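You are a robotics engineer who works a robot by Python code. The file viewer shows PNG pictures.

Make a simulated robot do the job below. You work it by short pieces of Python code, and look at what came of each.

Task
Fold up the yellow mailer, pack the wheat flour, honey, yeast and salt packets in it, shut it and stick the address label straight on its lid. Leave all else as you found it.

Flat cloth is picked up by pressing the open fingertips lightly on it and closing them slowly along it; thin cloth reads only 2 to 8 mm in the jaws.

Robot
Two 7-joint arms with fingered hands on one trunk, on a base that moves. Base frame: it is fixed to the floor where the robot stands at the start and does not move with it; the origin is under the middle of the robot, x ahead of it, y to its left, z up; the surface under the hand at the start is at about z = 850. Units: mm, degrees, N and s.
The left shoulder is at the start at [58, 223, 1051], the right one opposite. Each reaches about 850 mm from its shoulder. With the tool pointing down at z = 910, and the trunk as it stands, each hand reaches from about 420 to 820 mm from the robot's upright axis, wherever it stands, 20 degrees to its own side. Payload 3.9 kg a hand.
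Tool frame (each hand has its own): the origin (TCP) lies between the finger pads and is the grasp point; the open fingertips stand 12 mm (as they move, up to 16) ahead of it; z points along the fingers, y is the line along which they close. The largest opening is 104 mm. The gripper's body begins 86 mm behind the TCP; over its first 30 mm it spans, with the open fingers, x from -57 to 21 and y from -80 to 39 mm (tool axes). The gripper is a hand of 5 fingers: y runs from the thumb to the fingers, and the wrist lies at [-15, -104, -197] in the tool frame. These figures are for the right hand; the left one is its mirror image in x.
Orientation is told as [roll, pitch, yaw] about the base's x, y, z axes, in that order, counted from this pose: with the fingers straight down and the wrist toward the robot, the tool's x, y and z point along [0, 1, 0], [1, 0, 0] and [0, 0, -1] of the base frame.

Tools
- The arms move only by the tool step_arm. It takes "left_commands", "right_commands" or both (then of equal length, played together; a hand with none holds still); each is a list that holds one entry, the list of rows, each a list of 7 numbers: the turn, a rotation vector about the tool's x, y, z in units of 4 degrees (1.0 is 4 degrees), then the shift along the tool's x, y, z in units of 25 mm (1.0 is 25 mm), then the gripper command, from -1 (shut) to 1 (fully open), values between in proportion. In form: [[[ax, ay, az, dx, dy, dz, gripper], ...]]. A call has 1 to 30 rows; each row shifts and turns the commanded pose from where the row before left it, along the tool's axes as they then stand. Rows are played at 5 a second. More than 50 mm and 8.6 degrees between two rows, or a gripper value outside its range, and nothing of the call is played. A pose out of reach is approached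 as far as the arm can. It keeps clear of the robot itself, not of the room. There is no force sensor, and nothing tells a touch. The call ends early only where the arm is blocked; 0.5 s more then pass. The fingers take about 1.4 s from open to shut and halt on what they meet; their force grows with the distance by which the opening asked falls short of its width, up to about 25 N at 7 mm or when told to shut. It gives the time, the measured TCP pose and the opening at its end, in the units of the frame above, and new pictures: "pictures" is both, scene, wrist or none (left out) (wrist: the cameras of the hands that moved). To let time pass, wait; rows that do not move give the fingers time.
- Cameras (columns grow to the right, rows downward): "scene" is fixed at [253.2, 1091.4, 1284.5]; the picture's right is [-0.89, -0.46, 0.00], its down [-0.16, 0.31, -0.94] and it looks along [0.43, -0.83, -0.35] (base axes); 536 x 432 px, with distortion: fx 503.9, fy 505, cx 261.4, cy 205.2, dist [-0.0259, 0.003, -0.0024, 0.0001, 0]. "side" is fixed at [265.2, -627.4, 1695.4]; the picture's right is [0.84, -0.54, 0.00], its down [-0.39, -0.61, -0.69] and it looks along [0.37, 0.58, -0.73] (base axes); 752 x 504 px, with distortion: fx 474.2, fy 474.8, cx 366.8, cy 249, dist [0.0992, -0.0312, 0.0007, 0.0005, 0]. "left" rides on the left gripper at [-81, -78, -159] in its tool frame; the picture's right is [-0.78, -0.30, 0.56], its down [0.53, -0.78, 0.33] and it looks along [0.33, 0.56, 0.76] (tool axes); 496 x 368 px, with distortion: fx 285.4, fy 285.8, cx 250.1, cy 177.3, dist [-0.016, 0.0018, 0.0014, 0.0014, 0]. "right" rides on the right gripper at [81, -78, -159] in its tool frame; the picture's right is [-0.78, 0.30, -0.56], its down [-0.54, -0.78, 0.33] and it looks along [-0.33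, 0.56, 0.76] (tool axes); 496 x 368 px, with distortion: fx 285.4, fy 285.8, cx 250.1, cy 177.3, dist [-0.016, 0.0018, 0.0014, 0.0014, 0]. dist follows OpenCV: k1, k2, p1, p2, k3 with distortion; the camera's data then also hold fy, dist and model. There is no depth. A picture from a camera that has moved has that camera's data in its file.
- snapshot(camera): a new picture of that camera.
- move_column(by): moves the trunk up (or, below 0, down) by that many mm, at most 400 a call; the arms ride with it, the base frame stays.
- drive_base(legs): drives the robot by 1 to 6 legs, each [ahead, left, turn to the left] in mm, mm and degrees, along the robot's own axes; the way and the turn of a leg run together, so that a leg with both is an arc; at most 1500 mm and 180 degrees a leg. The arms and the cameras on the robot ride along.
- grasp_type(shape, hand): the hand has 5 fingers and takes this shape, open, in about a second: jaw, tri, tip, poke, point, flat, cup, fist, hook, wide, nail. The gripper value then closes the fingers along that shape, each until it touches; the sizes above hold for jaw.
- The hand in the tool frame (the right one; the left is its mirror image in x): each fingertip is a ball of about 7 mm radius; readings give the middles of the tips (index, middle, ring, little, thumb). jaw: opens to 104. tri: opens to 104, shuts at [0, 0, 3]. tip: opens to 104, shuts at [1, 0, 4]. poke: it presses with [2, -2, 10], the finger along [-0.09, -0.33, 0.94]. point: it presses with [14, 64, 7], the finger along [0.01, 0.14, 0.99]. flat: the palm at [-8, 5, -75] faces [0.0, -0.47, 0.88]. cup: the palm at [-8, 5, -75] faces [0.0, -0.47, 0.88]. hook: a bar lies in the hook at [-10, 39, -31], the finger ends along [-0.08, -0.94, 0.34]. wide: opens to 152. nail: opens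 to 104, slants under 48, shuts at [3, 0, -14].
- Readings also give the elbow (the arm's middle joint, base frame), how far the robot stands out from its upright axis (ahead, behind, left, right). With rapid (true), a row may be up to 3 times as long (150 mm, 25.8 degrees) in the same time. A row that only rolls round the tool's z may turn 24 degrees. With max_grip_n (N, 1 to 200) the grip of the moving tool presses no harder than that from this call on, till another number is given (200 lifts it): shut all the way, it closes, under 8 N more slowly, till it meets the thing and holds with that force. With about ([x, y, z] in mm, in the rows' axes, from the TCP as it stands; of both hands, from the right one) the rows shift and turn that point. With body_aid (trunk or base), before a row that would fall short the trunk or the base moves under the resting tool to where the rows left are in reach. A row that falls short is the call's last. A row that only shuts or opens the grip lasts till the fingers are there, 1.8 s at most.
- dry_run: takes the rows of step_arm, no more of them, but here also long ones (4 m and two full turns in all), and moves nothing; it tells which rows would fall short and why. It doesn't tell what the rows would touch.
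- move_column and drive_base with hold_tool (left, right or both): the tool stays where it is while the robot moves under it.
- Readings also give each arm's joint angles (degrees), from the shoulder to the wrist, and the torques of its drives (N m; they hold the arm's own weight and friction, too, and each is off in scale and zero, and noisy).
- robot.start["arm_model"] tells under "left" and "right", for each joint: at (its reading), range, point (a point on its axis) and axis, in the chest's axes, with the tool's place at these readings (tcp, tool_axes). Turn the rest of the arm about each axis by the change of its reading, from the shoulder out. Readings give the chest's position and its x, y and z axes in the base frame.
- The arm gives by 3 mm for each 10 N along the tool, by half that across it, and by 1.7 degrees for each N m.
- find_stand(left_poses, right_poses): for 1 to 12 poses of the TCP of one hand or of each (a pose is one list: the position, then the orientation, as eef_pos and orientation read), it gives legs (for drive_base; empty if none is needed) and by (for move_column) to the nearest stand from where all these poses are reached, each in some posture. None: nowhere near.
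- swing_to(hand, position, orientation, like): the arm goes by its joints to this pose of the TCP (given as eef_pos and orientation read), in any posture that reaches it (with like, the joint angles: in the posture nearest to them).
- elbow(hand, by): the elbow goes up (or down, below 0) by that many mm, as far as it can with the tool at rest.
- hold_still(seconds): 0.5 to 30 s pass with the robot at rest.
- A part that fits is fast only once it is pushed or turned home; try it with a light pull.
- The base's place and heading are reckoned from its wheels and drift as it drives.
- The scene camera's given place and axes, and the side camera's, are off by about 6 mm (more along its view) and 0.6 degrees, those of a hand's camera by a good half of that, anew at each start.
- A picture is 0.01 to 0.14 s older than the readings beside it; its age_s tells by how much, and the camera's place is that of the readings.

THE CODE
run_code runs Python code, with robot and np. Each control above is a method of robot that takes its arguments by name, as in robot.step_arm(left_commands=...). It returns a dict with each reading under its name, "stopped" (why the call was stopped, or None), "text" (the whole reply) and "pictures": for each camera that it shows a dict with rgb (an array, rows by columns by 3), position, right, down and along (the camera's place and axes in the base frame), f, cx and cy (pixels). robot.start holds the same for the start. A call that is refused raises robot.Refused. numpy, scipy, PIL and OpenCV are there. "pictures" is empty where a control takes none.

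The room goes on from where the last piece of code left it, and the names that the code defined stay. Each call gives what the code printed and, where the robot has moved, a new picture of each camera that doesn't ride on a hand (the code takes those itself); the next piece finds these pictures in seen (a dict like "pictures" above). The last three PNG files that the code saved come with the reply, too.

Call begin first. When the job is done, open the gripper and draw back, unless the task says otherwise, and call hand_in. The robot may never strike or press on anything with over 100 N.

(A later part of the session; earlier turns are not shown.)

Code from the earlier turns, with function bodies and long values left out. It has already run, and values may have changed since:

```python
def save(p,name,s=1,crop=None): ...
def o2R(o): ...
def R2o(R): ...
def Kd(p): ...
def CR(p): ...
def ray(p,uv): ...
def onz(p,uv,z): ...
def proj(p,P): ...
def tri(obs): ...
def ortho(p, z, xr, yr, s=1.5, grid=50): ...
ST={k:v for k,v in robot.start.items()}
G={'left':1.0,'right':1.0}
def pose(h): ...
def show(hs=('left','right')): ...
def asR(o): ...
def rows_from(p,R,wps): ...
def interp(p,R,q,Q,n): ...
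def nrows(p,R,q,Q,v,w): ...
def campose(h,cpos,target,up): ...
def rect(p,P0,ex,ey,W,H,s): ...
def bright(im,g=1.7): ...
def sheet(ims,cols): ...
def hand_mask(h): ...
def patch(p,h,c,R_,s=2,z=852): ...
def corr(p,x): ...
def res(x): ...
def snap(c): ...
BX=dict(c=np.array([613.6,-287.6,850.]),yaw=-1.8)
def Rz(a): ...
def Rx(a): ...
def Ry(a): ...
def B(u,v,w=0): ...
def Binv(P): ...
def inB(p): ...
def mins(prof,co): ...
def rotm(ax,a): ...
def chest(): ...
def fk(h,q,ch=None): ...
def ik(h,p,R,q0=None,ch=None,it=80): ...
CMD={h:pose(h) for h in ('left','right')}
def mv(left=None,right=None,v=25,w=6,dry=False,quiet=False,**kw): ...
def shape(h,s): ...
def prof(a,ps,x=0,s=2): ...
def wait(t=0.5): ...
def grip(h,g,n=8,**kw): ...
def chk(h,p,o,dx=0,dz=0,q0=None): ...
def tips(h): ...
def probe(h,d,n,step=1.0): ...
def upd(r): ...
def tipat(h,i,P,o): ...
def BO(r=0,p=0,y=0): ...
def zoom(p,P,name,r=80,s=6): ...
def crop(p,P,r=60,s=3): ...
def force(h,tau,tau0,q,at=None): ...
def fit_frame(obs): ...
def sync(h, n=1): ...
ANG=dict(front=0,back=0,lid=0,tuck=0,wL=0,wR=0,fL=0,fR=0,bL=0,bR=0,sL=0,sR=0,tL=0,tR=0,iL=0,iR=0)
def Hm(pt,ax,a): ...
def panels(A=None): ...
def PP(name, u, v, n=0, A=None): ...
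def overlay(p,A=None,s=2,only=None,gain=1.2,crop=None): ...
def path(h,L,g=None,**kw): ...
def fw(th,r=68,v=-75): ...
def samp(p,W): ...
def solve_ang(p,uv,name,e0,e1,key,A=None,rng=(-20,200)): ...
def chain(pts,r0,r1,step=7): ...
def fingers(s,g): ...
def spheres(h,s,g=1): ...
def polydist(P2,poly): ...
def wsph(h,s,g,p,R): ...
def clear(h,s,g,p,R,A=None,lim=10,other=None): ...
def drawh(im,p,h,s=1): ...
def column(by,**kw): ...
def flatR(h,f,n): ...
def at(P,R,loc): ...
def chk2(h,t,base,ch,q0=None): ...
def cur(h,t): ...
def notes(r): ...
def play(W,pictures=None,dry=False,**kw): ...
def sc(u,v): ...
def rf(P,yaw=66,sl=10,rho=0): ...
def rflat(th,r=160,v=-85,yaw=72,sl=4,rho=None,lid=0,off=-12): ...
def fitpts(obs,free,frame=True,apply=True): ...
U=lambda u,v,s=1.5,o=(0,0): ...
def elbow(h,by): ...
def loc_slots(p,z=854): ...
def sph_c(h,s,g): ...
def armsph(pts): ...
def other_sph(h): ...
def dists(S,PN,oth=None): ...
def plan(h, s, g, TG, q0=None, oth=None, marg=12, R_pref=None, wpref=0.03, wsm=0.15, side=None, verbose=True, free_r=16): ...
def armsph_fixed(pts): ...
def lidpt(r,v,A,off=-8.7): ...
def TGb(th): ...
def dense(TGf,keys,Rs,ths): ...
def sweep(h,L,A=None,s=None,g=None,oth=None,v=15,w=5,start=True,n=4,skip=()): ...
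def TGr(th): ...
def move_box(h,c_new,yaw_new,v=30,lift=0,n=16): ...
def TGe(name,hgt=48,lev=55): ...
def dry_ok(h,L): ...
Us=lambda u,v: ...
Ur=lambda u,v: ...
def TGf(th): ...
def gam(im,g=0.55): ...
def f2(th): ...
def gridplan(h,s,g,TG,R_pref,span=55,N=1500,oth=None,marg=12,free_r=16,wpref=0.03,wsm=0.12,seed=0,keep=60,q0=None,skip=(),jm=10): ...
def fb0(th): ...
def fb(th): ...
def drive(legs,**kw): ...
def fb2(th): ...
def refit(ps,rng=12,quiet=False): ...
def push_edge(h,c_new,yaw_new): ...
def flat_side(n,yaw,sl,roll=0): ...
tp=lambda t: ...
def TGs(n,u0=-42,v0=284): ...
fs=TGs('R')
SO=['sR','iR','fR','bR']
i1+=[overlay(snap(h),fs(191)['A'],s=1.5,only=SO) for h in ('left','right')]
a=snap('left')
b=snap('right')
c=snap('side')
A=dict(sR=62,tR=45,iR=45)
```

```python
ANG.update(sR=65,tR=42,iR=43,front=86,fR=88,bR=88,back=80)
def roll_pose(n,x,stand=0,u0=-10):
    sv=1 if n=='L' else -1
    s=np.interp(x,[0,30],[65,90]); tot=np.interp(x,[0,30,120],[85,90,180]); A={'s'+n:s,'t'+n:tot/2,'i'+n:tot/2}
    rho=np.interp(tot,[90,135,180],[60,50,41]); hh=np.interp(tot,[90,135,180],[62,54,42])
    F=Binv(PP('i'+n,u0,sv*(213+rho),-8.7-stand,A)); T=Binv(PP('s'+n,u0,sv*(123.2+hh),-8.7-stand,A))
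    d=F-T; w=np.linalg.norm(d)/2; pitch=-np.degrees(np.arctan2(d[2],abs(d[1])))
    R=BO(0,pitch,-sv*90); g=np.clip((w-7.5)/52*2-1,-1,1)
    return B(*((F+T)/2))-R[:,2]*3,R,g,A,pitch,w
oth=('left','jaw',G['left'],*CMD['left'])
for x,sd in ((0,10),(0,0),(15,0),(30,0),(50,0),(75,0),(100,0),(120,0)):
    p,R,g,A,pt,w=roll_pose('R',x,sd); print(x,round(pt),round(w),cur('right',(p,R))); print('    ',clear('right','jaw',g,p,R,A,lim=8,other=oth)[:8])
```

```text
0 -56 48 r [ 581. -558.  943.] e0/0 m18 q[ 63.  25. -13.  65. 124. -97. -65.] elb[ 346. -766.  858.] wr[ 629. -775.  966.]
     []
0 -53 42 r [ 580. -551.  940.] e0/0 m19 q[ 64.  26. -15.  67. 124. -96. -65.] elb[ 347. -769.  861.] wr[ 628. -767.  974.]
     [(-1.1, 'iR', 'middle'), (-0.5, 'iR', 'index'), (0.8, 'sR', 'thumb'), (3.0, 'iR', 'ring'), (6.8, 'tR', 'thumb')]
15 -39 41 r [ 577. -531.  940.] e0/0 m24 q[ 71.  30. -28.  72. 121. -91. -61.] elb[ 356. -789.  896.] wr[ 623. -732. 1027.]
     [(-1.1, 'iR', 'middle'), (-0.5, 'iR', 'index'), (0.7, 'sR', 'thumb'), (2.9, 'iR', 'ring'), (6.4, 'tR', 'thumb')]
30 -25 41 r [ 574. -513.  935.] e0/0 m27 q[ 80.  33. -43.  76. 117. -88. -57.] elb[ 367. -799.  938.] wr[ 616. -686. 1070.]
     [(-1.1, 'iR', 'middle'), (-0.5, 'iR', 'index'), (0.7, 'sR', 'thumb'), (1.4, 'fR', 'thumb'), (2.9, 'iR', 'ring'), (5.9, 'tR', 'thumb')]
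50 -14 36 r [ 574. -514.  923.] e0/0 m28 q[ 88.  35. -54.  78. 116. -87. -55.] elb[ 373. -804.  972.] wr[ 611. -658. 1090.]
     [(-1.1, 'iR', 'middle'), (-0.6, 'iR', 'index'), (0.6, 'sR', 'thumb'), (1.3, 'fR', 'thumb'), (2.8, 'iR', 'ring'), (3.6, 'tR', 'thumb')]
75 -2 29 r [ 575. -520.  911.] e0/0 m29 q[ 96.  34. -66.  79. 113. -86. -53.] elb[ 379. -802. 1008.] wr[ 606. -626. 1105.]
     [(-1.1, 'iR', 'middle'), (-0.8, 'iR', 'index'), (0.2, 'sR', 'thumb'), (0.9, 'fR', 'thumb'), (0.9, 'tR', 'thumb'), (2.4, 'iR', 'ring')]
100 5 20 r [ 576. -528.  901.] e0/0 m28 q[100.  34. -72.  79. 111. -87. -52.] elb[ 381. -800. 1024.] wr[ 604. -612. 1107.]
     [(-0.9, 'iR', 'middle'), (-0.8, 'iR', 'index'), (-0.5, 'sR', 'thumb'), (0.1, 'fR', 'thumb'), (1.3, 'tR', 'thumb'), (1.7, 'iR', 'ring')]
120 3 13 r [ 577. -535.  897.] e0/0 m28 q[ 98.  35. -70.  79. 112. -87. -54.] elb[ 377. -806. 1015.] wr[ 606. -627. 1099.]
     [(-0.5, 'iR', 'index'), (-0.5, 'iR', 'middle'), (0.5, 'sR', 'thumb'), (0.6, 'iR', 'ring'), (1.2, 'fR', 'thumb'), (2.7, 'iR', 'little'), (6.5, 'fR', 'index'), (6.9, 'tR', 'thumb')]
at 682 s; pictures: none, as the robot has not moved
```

```python
import inspect
show()
print(BX, ANG)
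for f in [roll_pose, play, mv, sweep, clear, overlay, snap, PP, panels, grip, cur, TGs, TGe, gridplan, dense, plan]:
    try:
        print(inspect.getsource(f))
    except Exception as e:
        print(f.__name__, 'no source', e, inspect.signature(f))
```

```text
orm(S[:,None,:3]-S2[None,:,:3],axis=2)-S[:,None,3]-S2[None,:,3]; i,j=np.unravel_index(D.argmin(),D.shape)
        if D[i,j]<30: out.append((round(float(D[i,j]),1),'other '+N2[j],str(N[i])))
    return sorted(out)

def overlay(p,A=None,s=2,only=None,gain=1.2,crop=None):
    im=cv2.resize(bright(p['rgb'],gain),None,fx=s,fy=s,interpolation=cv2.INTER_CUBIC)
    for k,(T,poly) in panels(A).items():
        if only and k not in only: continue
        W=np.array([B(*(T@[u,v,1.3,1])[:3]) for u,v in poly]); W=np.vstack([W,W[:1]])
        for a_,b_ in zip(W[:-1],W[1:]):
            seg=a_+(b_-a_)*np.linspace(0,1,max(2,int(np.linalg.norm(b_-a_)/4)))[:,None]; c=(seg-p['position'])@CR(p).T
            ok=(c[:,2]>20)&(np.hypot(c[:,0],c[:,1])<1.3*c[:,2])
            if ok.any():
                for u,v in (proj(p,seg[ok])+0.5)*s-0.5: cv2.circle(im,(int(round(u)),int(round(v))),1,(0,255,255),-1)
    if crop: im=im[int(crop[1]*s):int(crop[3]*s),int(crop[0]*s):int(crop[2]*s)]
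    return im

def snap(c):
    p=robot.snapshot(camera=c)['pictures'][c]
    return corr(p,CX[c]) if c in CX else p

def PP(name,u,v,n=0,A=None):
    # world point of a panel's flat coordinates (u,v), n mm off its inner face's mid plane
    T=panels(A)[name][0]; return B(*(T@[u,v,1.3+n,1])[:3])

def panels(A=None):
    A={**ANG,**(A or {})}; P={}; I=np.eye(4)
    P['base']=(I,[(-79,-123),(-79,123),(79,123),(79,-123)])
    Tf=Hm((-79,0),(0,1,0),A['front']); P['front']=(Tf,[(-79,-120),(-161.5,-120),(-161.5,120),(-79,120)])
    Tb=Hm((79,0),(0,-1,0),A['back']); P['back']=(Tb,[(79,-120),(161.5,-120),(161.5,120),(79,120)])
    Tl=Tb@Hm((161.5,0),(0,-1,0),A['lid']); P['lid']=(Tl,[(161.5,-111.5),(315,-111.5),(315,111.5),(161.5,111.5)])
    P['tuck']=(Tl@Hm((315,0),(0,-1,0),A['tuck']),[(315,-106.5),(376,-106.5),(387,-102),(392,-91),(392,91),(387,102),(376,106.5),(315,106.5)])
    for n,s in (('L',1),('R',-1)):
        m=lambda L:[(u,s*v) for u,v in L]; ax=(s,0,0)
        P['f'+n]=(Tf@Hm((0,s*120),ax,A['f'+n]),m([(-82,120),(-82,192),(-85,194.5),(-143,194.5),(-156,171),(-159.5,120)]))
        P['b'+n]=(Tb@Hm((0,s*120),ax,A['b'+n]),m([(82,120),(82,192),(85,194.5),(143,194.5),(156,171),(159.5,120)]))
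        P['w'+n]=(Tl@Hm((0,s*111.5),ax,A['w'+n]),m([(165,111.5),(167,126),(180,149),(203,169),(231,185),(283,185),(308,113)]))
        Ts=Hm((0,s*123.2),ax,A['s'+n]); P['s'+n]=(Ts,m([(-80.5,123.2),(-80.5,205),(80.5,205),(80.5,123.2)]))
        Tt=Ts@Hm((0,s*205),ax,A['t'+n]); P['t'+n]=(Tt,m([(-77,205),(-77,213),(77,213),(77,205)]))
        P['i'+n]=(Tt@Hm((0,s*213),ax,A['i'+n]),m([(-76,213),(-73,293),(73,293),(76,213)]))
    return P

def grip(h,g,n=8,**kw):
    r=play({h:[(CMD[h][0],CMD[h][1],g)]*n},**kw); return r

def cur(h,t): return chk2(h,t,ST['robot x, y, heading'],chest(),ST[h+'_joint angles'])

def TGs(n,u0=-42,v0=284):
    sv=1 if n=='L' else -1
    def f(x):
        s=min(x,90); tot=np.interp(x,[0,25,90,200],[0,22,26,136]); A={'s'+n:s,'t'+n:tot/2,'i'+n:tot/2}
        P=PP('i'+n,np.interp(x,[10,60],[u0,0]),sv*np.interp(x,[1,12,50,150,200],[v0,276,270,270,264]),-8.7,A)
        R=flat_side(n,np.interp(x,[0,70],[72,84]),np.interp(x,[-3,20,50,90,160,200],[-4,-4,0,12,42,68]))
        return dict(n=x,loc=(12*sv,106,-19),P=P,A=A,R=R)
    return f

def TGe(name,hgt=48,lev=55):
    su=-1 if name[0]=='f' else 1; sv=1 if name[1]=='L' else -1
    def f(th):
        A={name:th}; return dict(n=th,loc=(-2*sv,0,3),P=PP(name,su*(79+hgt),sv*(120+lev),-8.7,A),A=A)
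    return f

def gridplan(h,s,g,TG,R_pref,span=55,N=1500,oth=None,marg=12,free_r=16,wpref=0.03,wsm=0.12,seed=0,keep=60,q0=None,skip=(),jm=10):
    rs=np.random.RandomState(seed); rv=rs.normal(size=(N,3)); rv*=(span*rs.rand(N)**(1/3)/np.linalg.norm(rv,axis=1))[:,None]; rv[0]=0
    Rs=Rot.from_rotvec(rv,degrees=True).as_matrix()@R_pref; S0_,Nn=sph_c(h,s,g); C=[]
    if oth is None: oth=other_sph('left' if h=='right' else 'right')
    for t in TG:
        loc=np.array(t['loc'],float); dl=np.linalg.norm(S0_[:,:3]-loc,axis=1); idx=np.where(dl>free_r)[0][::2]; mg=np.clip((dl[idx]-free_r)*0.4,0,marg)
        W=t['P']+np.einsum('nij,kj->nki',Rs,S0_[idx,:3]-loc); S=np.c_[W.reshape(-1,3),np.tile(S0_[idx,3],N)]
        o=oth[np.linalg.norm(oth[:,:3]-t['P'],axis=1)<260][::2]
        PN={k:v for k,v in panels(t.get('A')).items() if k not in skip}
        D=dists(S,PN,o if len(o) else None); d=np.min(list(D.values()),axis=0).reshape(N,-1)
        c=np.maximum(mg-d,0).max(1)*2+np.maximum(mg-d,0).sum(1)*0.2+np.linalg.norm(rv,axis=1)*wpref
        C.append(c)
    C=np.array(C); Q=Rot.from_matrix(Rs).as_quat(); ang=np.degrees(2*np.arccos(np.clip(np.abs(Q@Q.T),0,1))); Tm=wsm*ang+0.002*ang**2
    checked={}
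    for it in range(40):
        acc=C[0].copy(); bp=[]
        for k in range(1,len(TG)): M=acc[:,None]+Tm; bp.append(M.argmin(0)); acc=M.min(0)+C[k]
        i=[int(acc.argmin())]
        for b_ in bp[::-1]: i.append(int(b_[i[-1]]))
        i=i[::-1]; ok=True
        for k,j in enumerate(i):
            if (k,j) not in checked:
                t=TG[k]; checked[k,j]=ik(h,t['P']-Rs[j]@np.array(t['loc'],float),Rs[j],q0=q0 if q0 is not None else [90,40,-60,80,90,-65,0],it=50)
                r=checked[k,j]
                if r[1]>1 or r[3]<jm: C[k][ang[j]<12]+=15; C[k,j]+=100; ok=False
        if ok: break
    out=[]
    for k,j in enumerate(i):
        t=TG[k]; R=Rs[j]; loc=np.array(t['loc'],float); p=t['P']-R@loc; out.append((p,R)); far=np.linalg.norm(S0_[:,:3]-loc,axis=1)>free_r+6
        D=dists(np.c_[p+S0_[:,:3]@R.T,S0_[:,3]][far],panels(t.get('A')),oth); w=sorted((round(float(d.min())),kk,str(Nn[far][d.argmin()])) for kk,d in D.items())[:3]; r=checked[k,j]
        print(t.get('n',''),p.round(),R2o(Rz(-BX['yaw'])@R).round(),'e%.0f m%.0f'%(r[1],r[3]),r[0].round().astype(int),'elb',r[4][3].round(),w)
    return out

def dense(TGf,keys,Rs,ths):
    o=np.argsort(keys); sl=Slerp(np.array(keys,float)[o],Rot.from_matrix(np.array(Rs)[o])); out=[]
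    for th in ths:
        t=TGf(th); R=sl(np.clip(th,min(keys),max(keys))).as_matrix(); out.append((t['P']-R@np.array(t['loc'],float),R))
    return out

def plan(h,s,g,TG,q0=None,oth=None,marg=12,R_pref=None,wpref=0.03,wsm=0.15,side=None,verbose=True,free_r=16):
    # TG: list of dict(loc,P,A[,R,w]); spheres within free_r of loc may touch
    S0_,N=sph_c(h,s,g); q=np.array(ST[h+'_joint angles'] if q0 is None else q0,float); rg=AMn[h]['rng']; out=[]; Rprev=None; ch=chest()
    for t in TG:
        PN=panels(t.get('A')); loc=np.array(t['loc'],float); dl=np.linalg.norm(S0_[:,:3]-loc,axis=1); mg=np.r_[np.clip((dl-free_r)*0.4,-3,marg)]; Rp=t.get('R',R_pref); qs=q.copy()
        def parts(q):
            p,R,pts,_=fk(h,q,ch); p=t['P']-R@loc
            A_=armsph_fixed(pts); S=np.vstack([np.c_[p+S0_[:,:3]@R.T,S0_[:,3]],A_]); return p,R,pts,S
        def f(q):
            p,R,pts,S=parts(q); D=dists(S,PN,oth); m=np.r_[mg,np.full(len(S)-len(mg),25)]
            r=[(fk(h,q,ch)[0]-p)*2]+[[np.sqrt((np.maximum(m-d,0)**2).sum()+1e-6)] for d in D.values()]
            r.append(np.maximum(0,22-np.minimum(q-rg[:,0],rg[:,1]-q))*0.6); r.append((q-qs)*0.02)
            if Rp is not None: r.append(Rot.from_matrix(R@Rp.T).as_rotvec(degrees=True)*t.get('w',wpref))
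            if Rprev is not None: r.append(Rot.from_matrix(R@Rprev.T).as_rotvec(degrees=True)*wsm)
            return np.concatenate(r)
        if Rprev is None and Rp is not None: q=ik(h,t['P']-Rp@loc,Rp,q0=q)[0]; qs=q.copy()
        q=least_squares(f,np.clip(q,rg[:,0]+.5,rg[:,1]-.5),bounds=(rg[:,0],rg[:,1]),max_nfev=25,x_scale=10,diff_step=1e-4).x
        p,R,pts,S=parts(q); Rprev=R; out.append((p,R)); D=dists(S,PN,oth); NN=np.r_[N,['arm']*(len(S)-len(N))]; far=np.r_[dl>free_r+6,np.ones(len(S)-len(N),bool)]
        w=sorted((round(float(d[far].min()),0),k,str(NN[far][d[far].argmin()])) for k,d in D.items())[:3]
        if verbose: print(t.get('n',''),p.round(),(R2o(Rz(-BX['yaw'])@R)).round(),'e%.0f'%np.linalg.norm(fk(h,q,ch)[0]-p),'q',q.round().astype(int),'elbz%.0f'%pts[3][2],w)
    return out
at 682 s; pictures: none, as the robot has not moved
```

```python
show()
print(BX, ANG)
ps=snap('side'); save(overlay(ps,s=2),'a.png'); pr=snap('right'); save(overlay(pr,s=2),'b.png'); pl=snap('left'); save(overlay(pl,s=2),'c.png')
```

```text
left [552.4, -366.3, 862.7] [0.5, -0.9, -79.5] w 87.5 J [92.9, 35.1, -72.0, 96.9, 96.5, -67.7, -20.2] elb [381.3, -14.3, 989.9]
right [576.1, -650.5, 1061.9] [10.3, 0.0, 43.8] w 97.2 J [116.3, 52.0, -69.8, 81.6, 110.2, -87.1, -3.8] elb [309.7, -878.6, 1088.1]
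t 681.8 stopped None
{'c': array([ 568.89016416, -416.26763193,  851.5       ]), 'yaw': np.float64(8.795890982397989)} {'front': 86, 'back': 80, 'lid': np.float64(2.157700530423423), 'tuck': 0, 'wL': 0, 'wR': np.float64(8.5538709972881), 'fL': 0, 'fR': 88, 'bL': 0, 'bR': 88, 'sL': 0, 'sR': 65, 'tL': 0, 'tR': 42, 'iL': 0, 'iR': 43}
at 686 s; pictures: a.png, b.png, c.png
```

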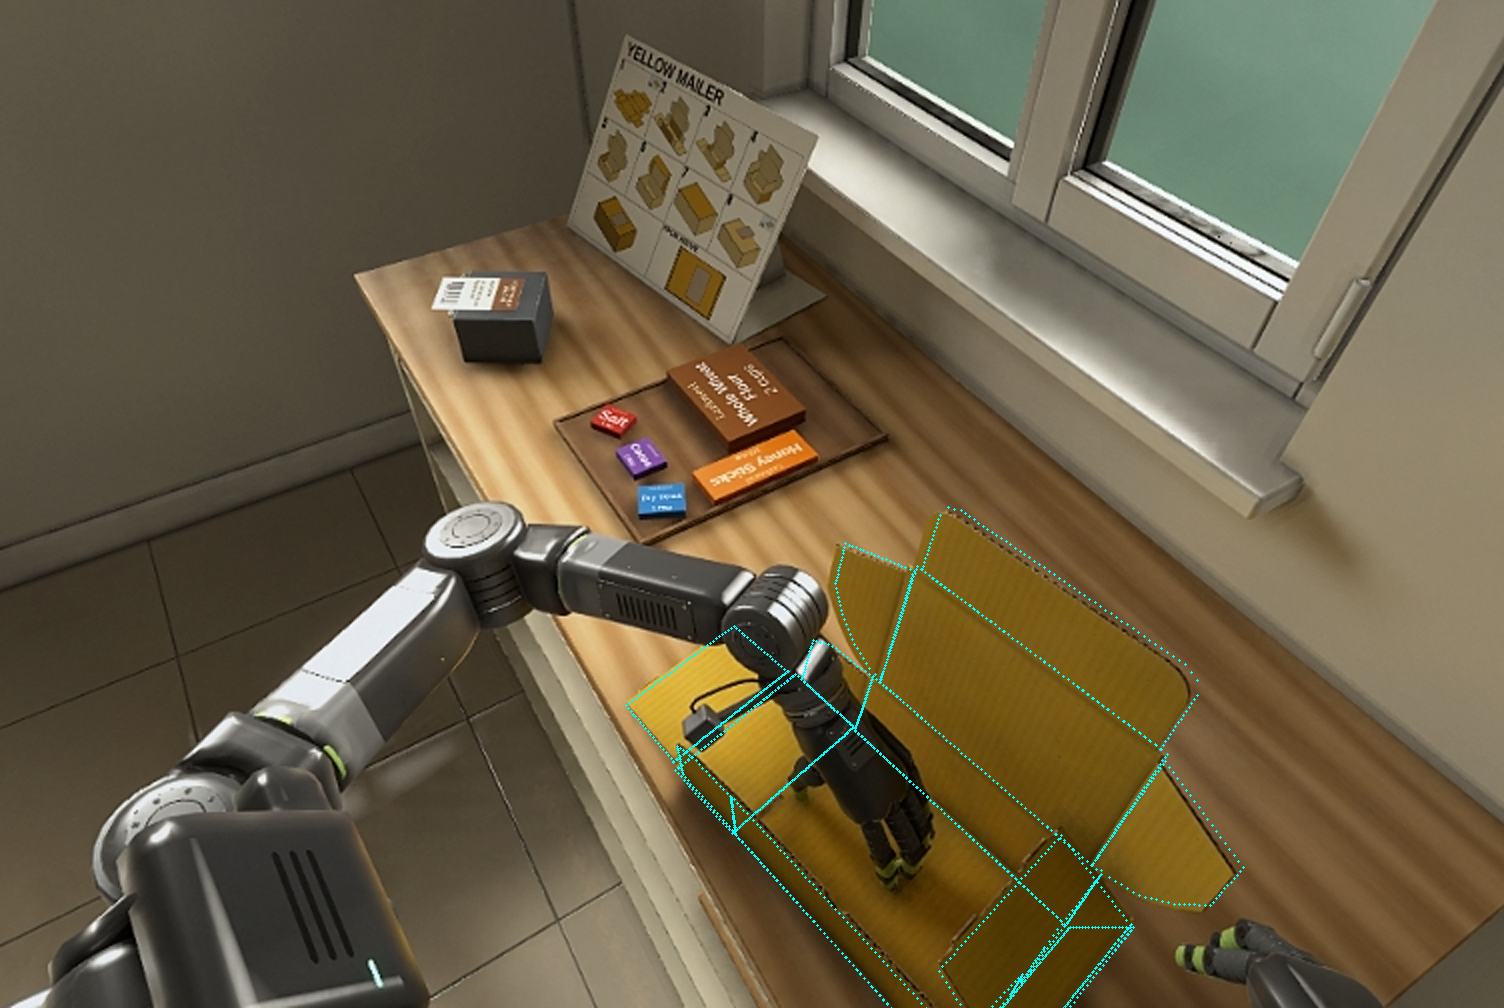

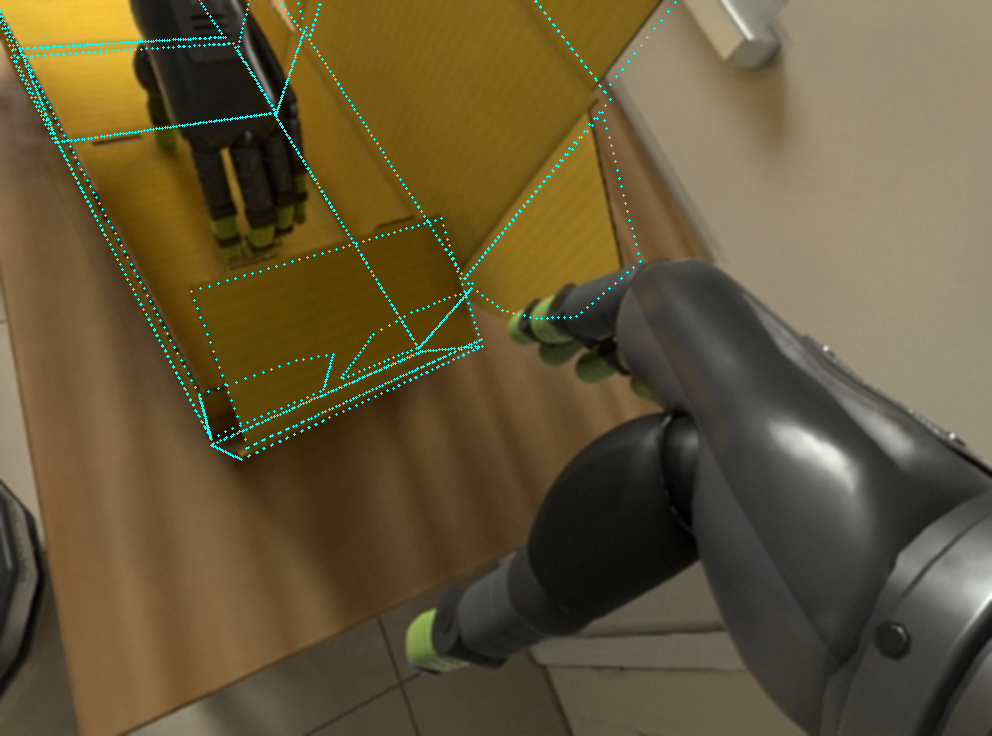

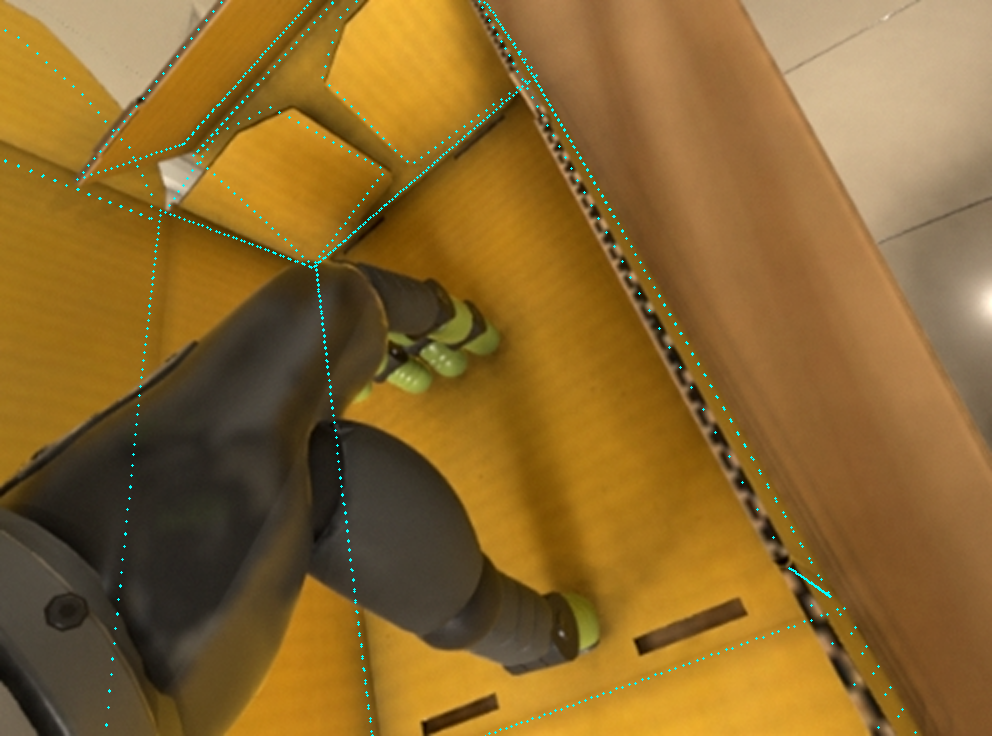

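```python
p,R,g,A,pitch,w=roll_pose('R',0,10)
print(Binv(p),R2o(R),g,pitch,w)
pre=(p-R[:,2]*45+[0,0,15],R)
sweep('right',[pre,(p,R)],g=1)
print(cur('right',pre),cur('right',(p,R)))
for x in range(0,121,15):
    p_,R_,g_,A_,pi_,w_=roll_pose('R',x,0)
    print(x,Binv(p_).round(),round(pi_),round(g_,2),cur('right',(p_,R_)),clear('right','jaw',g_,p_,R_,A_,6,other=('left','jaw',G['left'],*CMD['left'])))
```

```text
[ -10.         -142.04081795   91.09877547] [-1.27222187e-14 -5.60704114e+01  9.87958910e+01] 0.5581268464594151 -56.07041139840657 48.011298007944795
sweep right [(13.9, 'iR', 'middle', 1), (20.8, 'sR', 'thumb', 1), (26.0, 'tR', 'thumb', 1), (33.0, 'obst3', 'thumb', 1)]
r [ 586. -595.  983.] e0/0 m14 q[  70.   28.  -12.   60.  127. -101.  -63.] elb[ 358. -780.  889.] wr[ 635. -812. 1006.] r [ 581. -558.  943.] e0/0 m18 q[ 63.  25. -13.  65. 124. -97. -65.] elb[ 346. -766.  858.] wr[ 629. -775.  966.]
0 [ -10. -135.   89.] -53 0.31 r [ 580. -551.  940.] e0/0 m19 q[ 64.  26. -15.  67. 124. -96. -65.] elb[ 347. -769.  861.] wr[ 628. -767.  974.] [(-1.1, 'iR', 'middle'), (-0.5, 'iR', 'index'), (0.8, 'sR', 'thumb'), (3.0, 'iR', 'ring')]
15 [ -10. -115.   88.] -39 0.3 r [ 577. -531.  940.] e0/0 m24 q[ 71.  30. -28.  72. 121. -91. -61.] elb[ 356. -789.  896.] wr[ 623. -732. 1027.] [(-1.1, 'iR', 'middle'), (-0.5, 'iR', 'index'), (0.7, 'sR', 'thumb'), (2.9, 'iR', 'ring')]
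30 [-10. -96.  83.] -25 0.29 r [ 574. -513.  935.] e0/0 m27 q[ 80.  33. -43.  76. 117. -88. -57.] elb[ 367. -799.  938.] wr[ 616. -686. 1070.] [(-1.1, 'iR', 'middle'), (-0.5, 'iR', 'index'), (0.7, 'sR', 'thumb'), (1.4, 'fR', 'thumb'), (2.9, 'iR', 'ring'), (5.9, 'tR', 'thumb')]
45 [-10. -97.  74.] -16 0.15 r [ 574. -513.  926.] e0/0 m28 q[ 86.  34. -52.  77. 116. -87. -55.] elb[ 372. -803.  964.] wr[ 612. -665. 1086.] [(-1.1, 'iR', 'middle'), (-0.6, 'iR', 'index'), (0.6, 'sR', 'thumb'), (1.3, 'fR', 'thumb'), (2.8, 'iR', 'ring'), (4.2, 'tR', 'thumb')]
60 [-10. -99.  66.] -9 -0.0 r [ 574. -516.  917.] e0/0 m29 q[ 91.  35. -60.  78. 115. -86. -54.] elb[ 376. -804.  988.] wr[ 609. -645. 1097.] [(-1.1, 'iR', 'middle'), (-0.7, 'iR', 'index'), (0.6, 'sR', 'thumb'), (1.2, 'fR', 'thumb'), (2.7, 'iR', 'ring'), (2.7, 'tR', 'thumb')]
75 [ -10. -103.   59.] -2 -0.18 r [ 575. -520.  911.] e0/0 m29 q[ 96.  34. -66.  79. 113. -86. -53.] elb[ 379. -802. 1008.] wr[ 606. -626. 1105.] [(-1.1, 'iR', 'middle'), (-0.8, 'iR', 'index'), (0.2, 'sR', 'thumb'), (0.9, 'fR', 'thumb'), (0.9, 'tR', 'thumb'), (2.4, 'iR', 'ring')]
90 [ -10. -108.   53.] 3 -0.37 r [ 576. -525.  905.] e0/0 m28 q[ 99.  34. -71.  79. 112. -87. -52.] elb[ 381. -800. 1020.] wr[ 605. -615. 1107.] [(-1.0, 'iR', 'middle'), (-0.8, 'iR', 'index'), (-0.5, 'sR', 'thumb'), (0.2, 'fR', 'thumb'), (0.9, 'tR', 'thumb'), (2.1, 'iR', 'ring')]
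105 [ -10. -113.   49.] 5 -0.58 r [ 576. -530.  900.] e0/0 m28 q[100.  34. -73.  79. 111. -87. -52.] elb[ 381. -800. 1025.] wr[ 604. -612. 1106.] [(-0.8, 'iR', 'middle'), (-0.7, 'iR', 'index'), (-0.4, 'sR', 'thumb'), (0.3, 'fR', 'thumb'), (1.5, 'iR', 'ring'), (1.9, 'tR', 'thumb')]
120 [ -10. -119.   46.] 3 -0.8 r [ 577. -535.  897.] e0/0 m28 q[ 98.  35. -70.  79. 112. -87. -54.] elb[ 377. -806. 1015.] wr[ 606. -627. 1099.] [(-0.5, 'iR', 'index'), (-0.5, 'iR', 'middle'), (0.5, 'sR', 'thumb'), (0.6, 'iR', 'ring'), (1.2, 'fR', 'thumb'), (2.7, 'iR', 'little')]
at 686 s; pictures: none, as the robot has not moved
```

```python
mv(right=(pre[0],pre[1],1),v=15,w=5)
mv(right=(p,R,0.8),v=10)
show()
ps=snap('side'); save(overlay(ps,s=3,crop=(400,330,752,504)),'a.png'); pr=snap('right'); save(overlay(pr,s=2),'b.png'); pl=snap('left'); save(overlay(pl,s=2),'c.png')
```

```text
err right [ 1.9  0.9 -0.1] [ 0.2  0.1 -0.2]
  err right [3.  1.3 0.2] [ 0.1  0.1 -0.2]
left [552.4, -366.2, 862.9] [0.5, -1.1, -79.3] w 89.6 J [92.3, 35.2, -72.1, 96.8, 96.4, -67.1, -20.6] elb [380.3, -8.6, 993.1]
right [583.7, -556.9, 942.8] [0.2, -56.2, 98.4] w 94.9 J [67.4, 35.1, -32.6, 65.9, 141.2, -87.8, -72.9] elb [338.8, -809.7, 891.0]
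t 692.7 stopped None
at 694 s; pictures: scene, side, a.png, b.png, c.png
```

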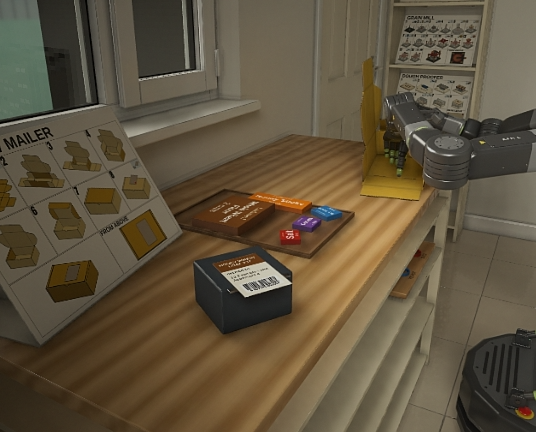

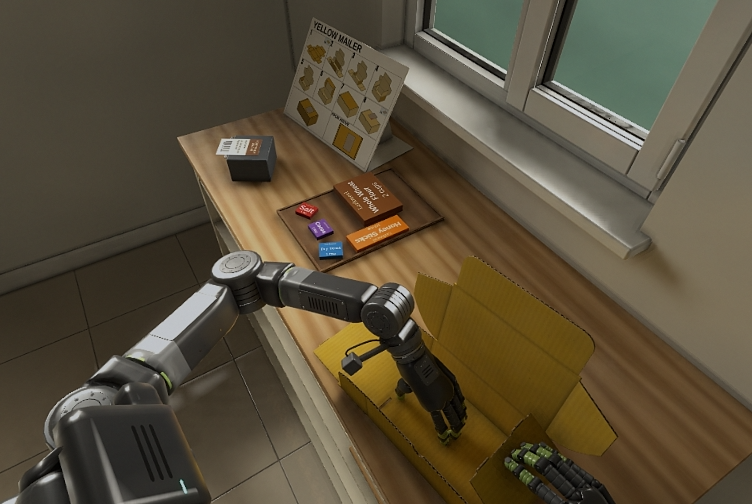

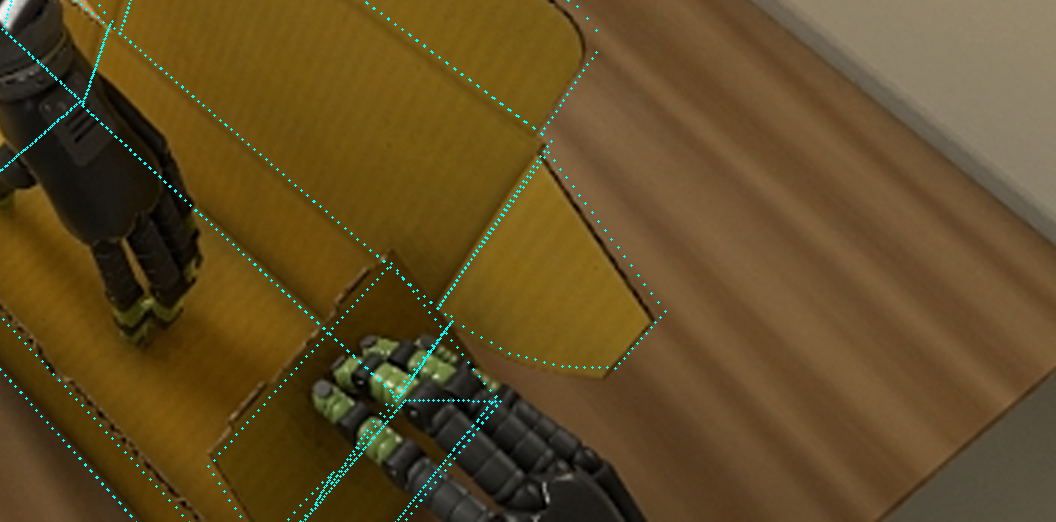

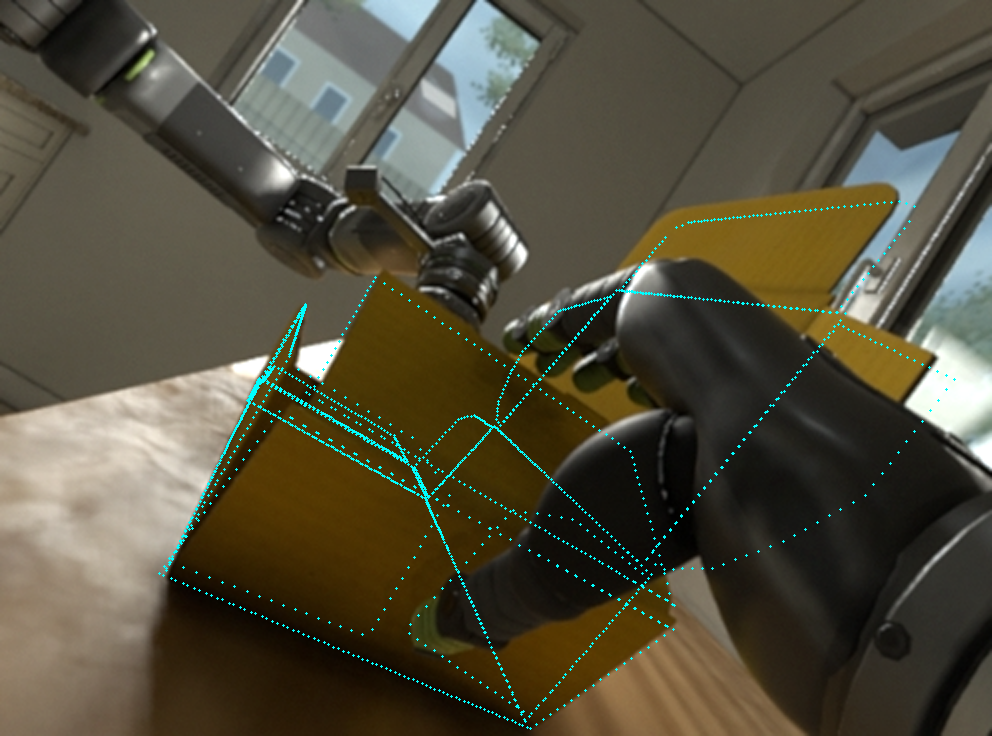

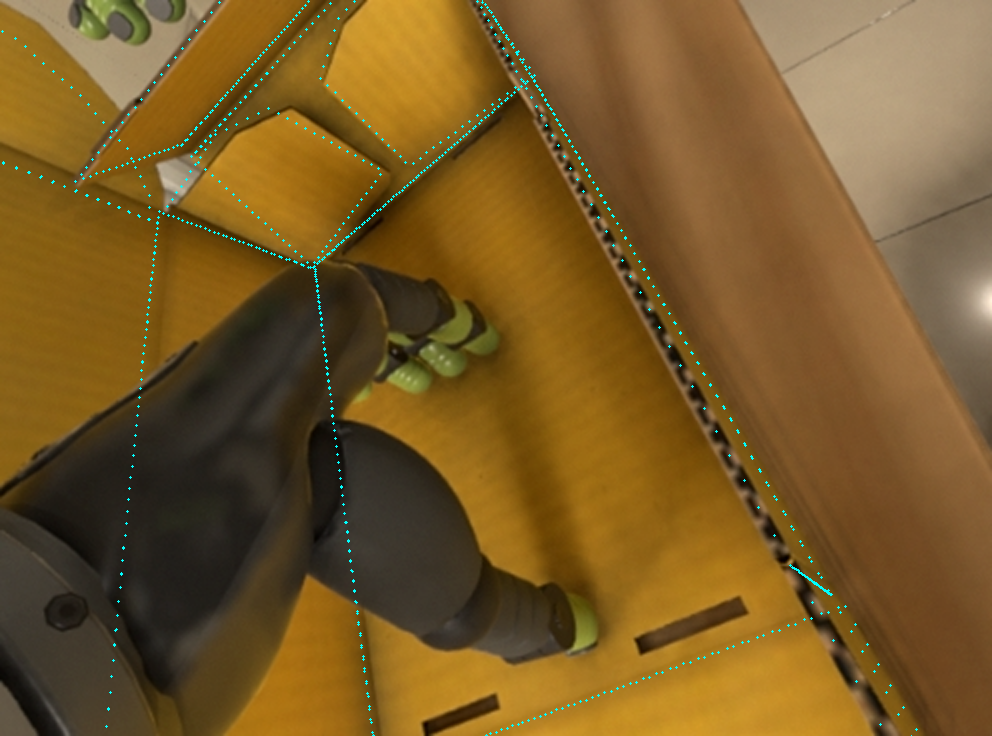

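```python
W=[roll_pose('R',0,s)[:3] for s in (8,5,2,0)]+[roll_pose('R',x,0)[:3] for x in np.arange(2.5,50.1,2.5)]
play({'right':W}); wait(0.3); show()
A=roll_pose('R',50,0)[3]
ps=snap('side'); save(overlay(ps,A,s=3,crop=(400,330,752,504)),'a.png'); pr=snap('right'); save(overlay(pr,A,s=2),'b.png'); pl=snap('left'); save(overlay(pl,A,s=2),'c.png')
```

```text
Traceback (most recent call last):
  File "code93", line 2, in <module>
    play({'right':W}); wait(0.3); show()
                       ~~~~^^^^^
  File "code15", line 10, in wait
    def wait(t=0.5): return upd(robot.hold_still(seconds=t))
                                ~~~~~~~~~~~~~~~~^^^^^^^^^^^
Refused: 0.3 is not a number from 0.5 to 30
at 701 s; pictures: scene, side
```

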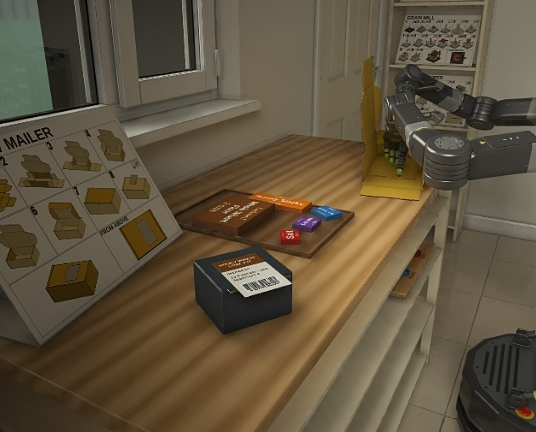

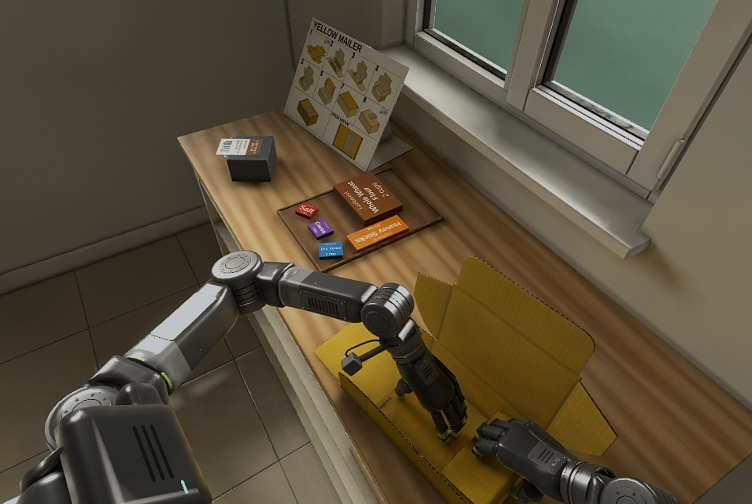

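```python
wait(0.5); show()
A=roll_pose('R',50,0)[3]
ps=snap('side'); save(overlay(ps,A,s=3,crop=(400,330,752,504)),'a.png'); pr=snap('right'); save(overlay(pr,A,s=2),'b.png'); pl=snap('left'); save(overlay(pl,A,s=2),'c.png')
```

```text
left [552.2, -366.6, 862.4] [0.3, -0.6, -79.0] w 86.9 J [92.6, 35.0, -72.3, 96.8, 96.2, -67.5, -20.0] elb [380.9, -13.1, 993.2]
right [574.8, -513.5, 923.7] [0.1, -13.9, 98.7] w 56.6 J [86.0, 34.0, -51.4, 78.2, 113.6, -87.9, -54.0] elb [375.2, -801.7, 966.4]
t 703.5 stopped None
at 704 s; pictures: scene, side, a.png, b.png, c.png
```

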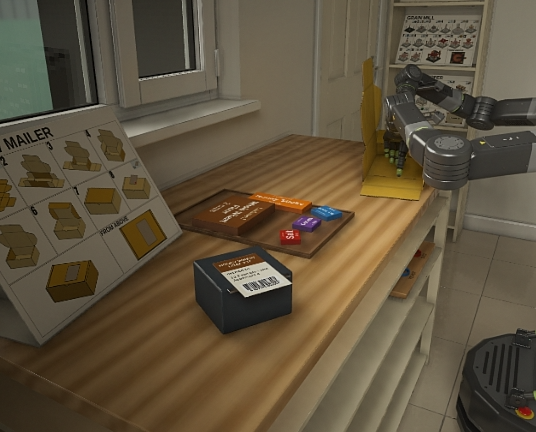

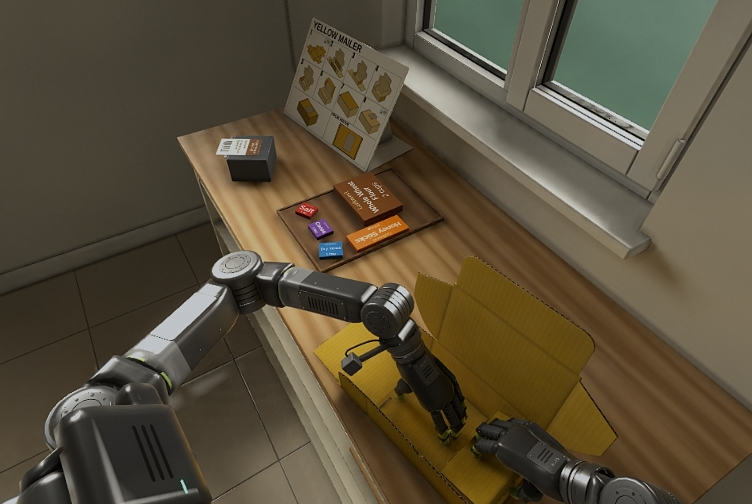

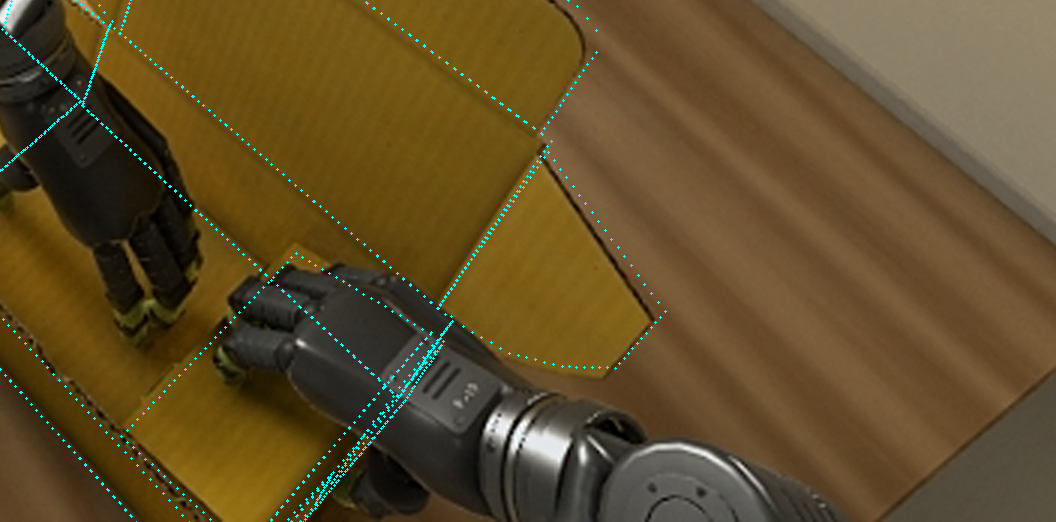

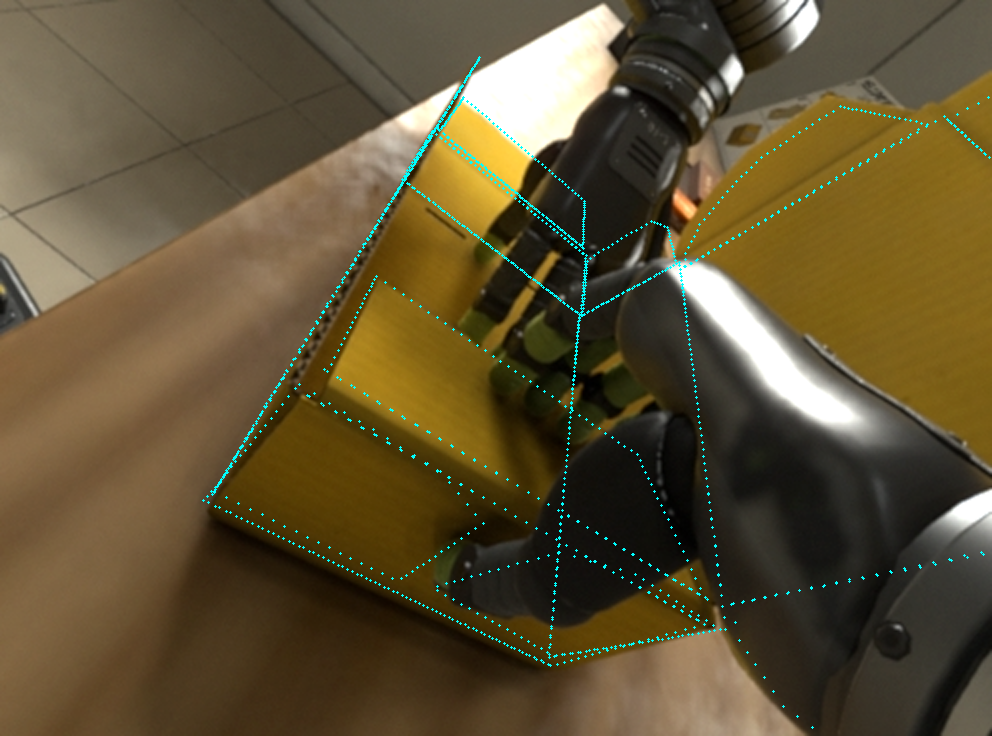

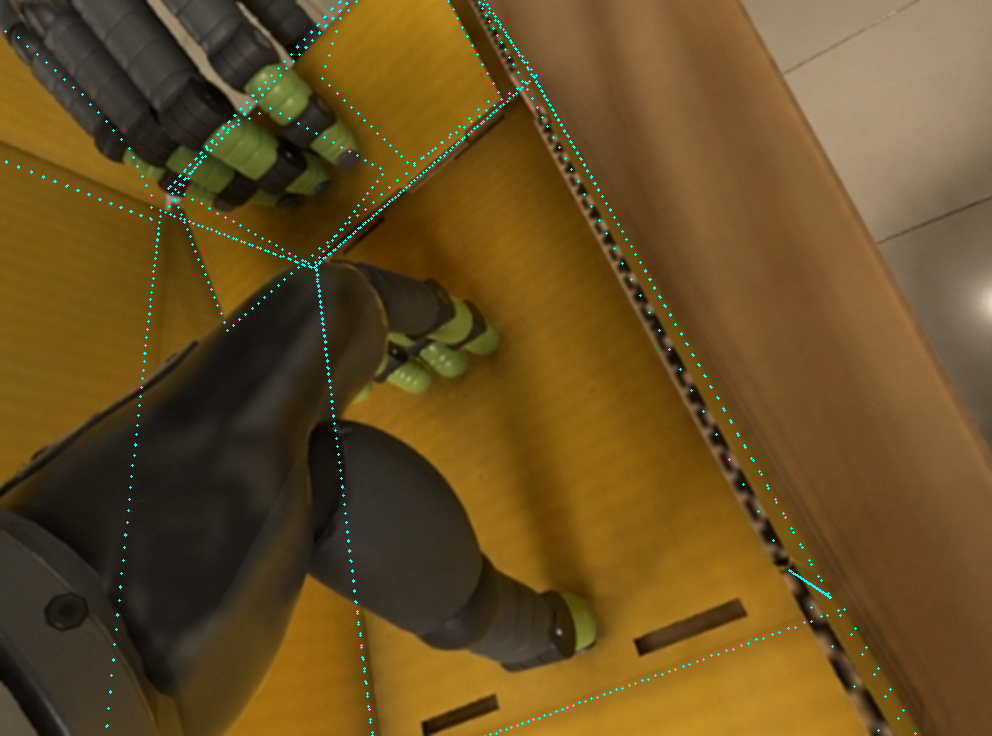

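```python
W=[roll_pose('R',x,0)[:3] for x in np.arange(52.5,105.1,2.5)]
play({'right':W}); wait(0.5); show()
A=roll_pose('R',105,0)[3]
ps=snap('side'); save(overlay(ps,A,s=3,crop=(400,330,752,504)),'a.png'); pr=snap('right'); save(overlay(pr,A,s=2),'b.png'); pl=snap('left'); save(overlay(pl,A,s=2,only=['none']),'c.png')
```

```text
left [553.3, -366.8, 863.8] [0.4, -1.0, -79.4] w 88.7 J [92.5, 35.0, -72.1, 96.7, 96.4, -67.4, -20.5] elb [380.9, -13.1, 993.2]
right [578.1, -530.4, 901.8] [-0.1, 5.3, 98.5] w 22.7 J [92.8, 32.1, -60.4, 79.8, 103.2, -93.3, -49.7] elb [385.9, -790.1, 998.0]
t 711.7 stopped None
at 713 s; pictures: scene, side, a.png, b.png, c.png
```

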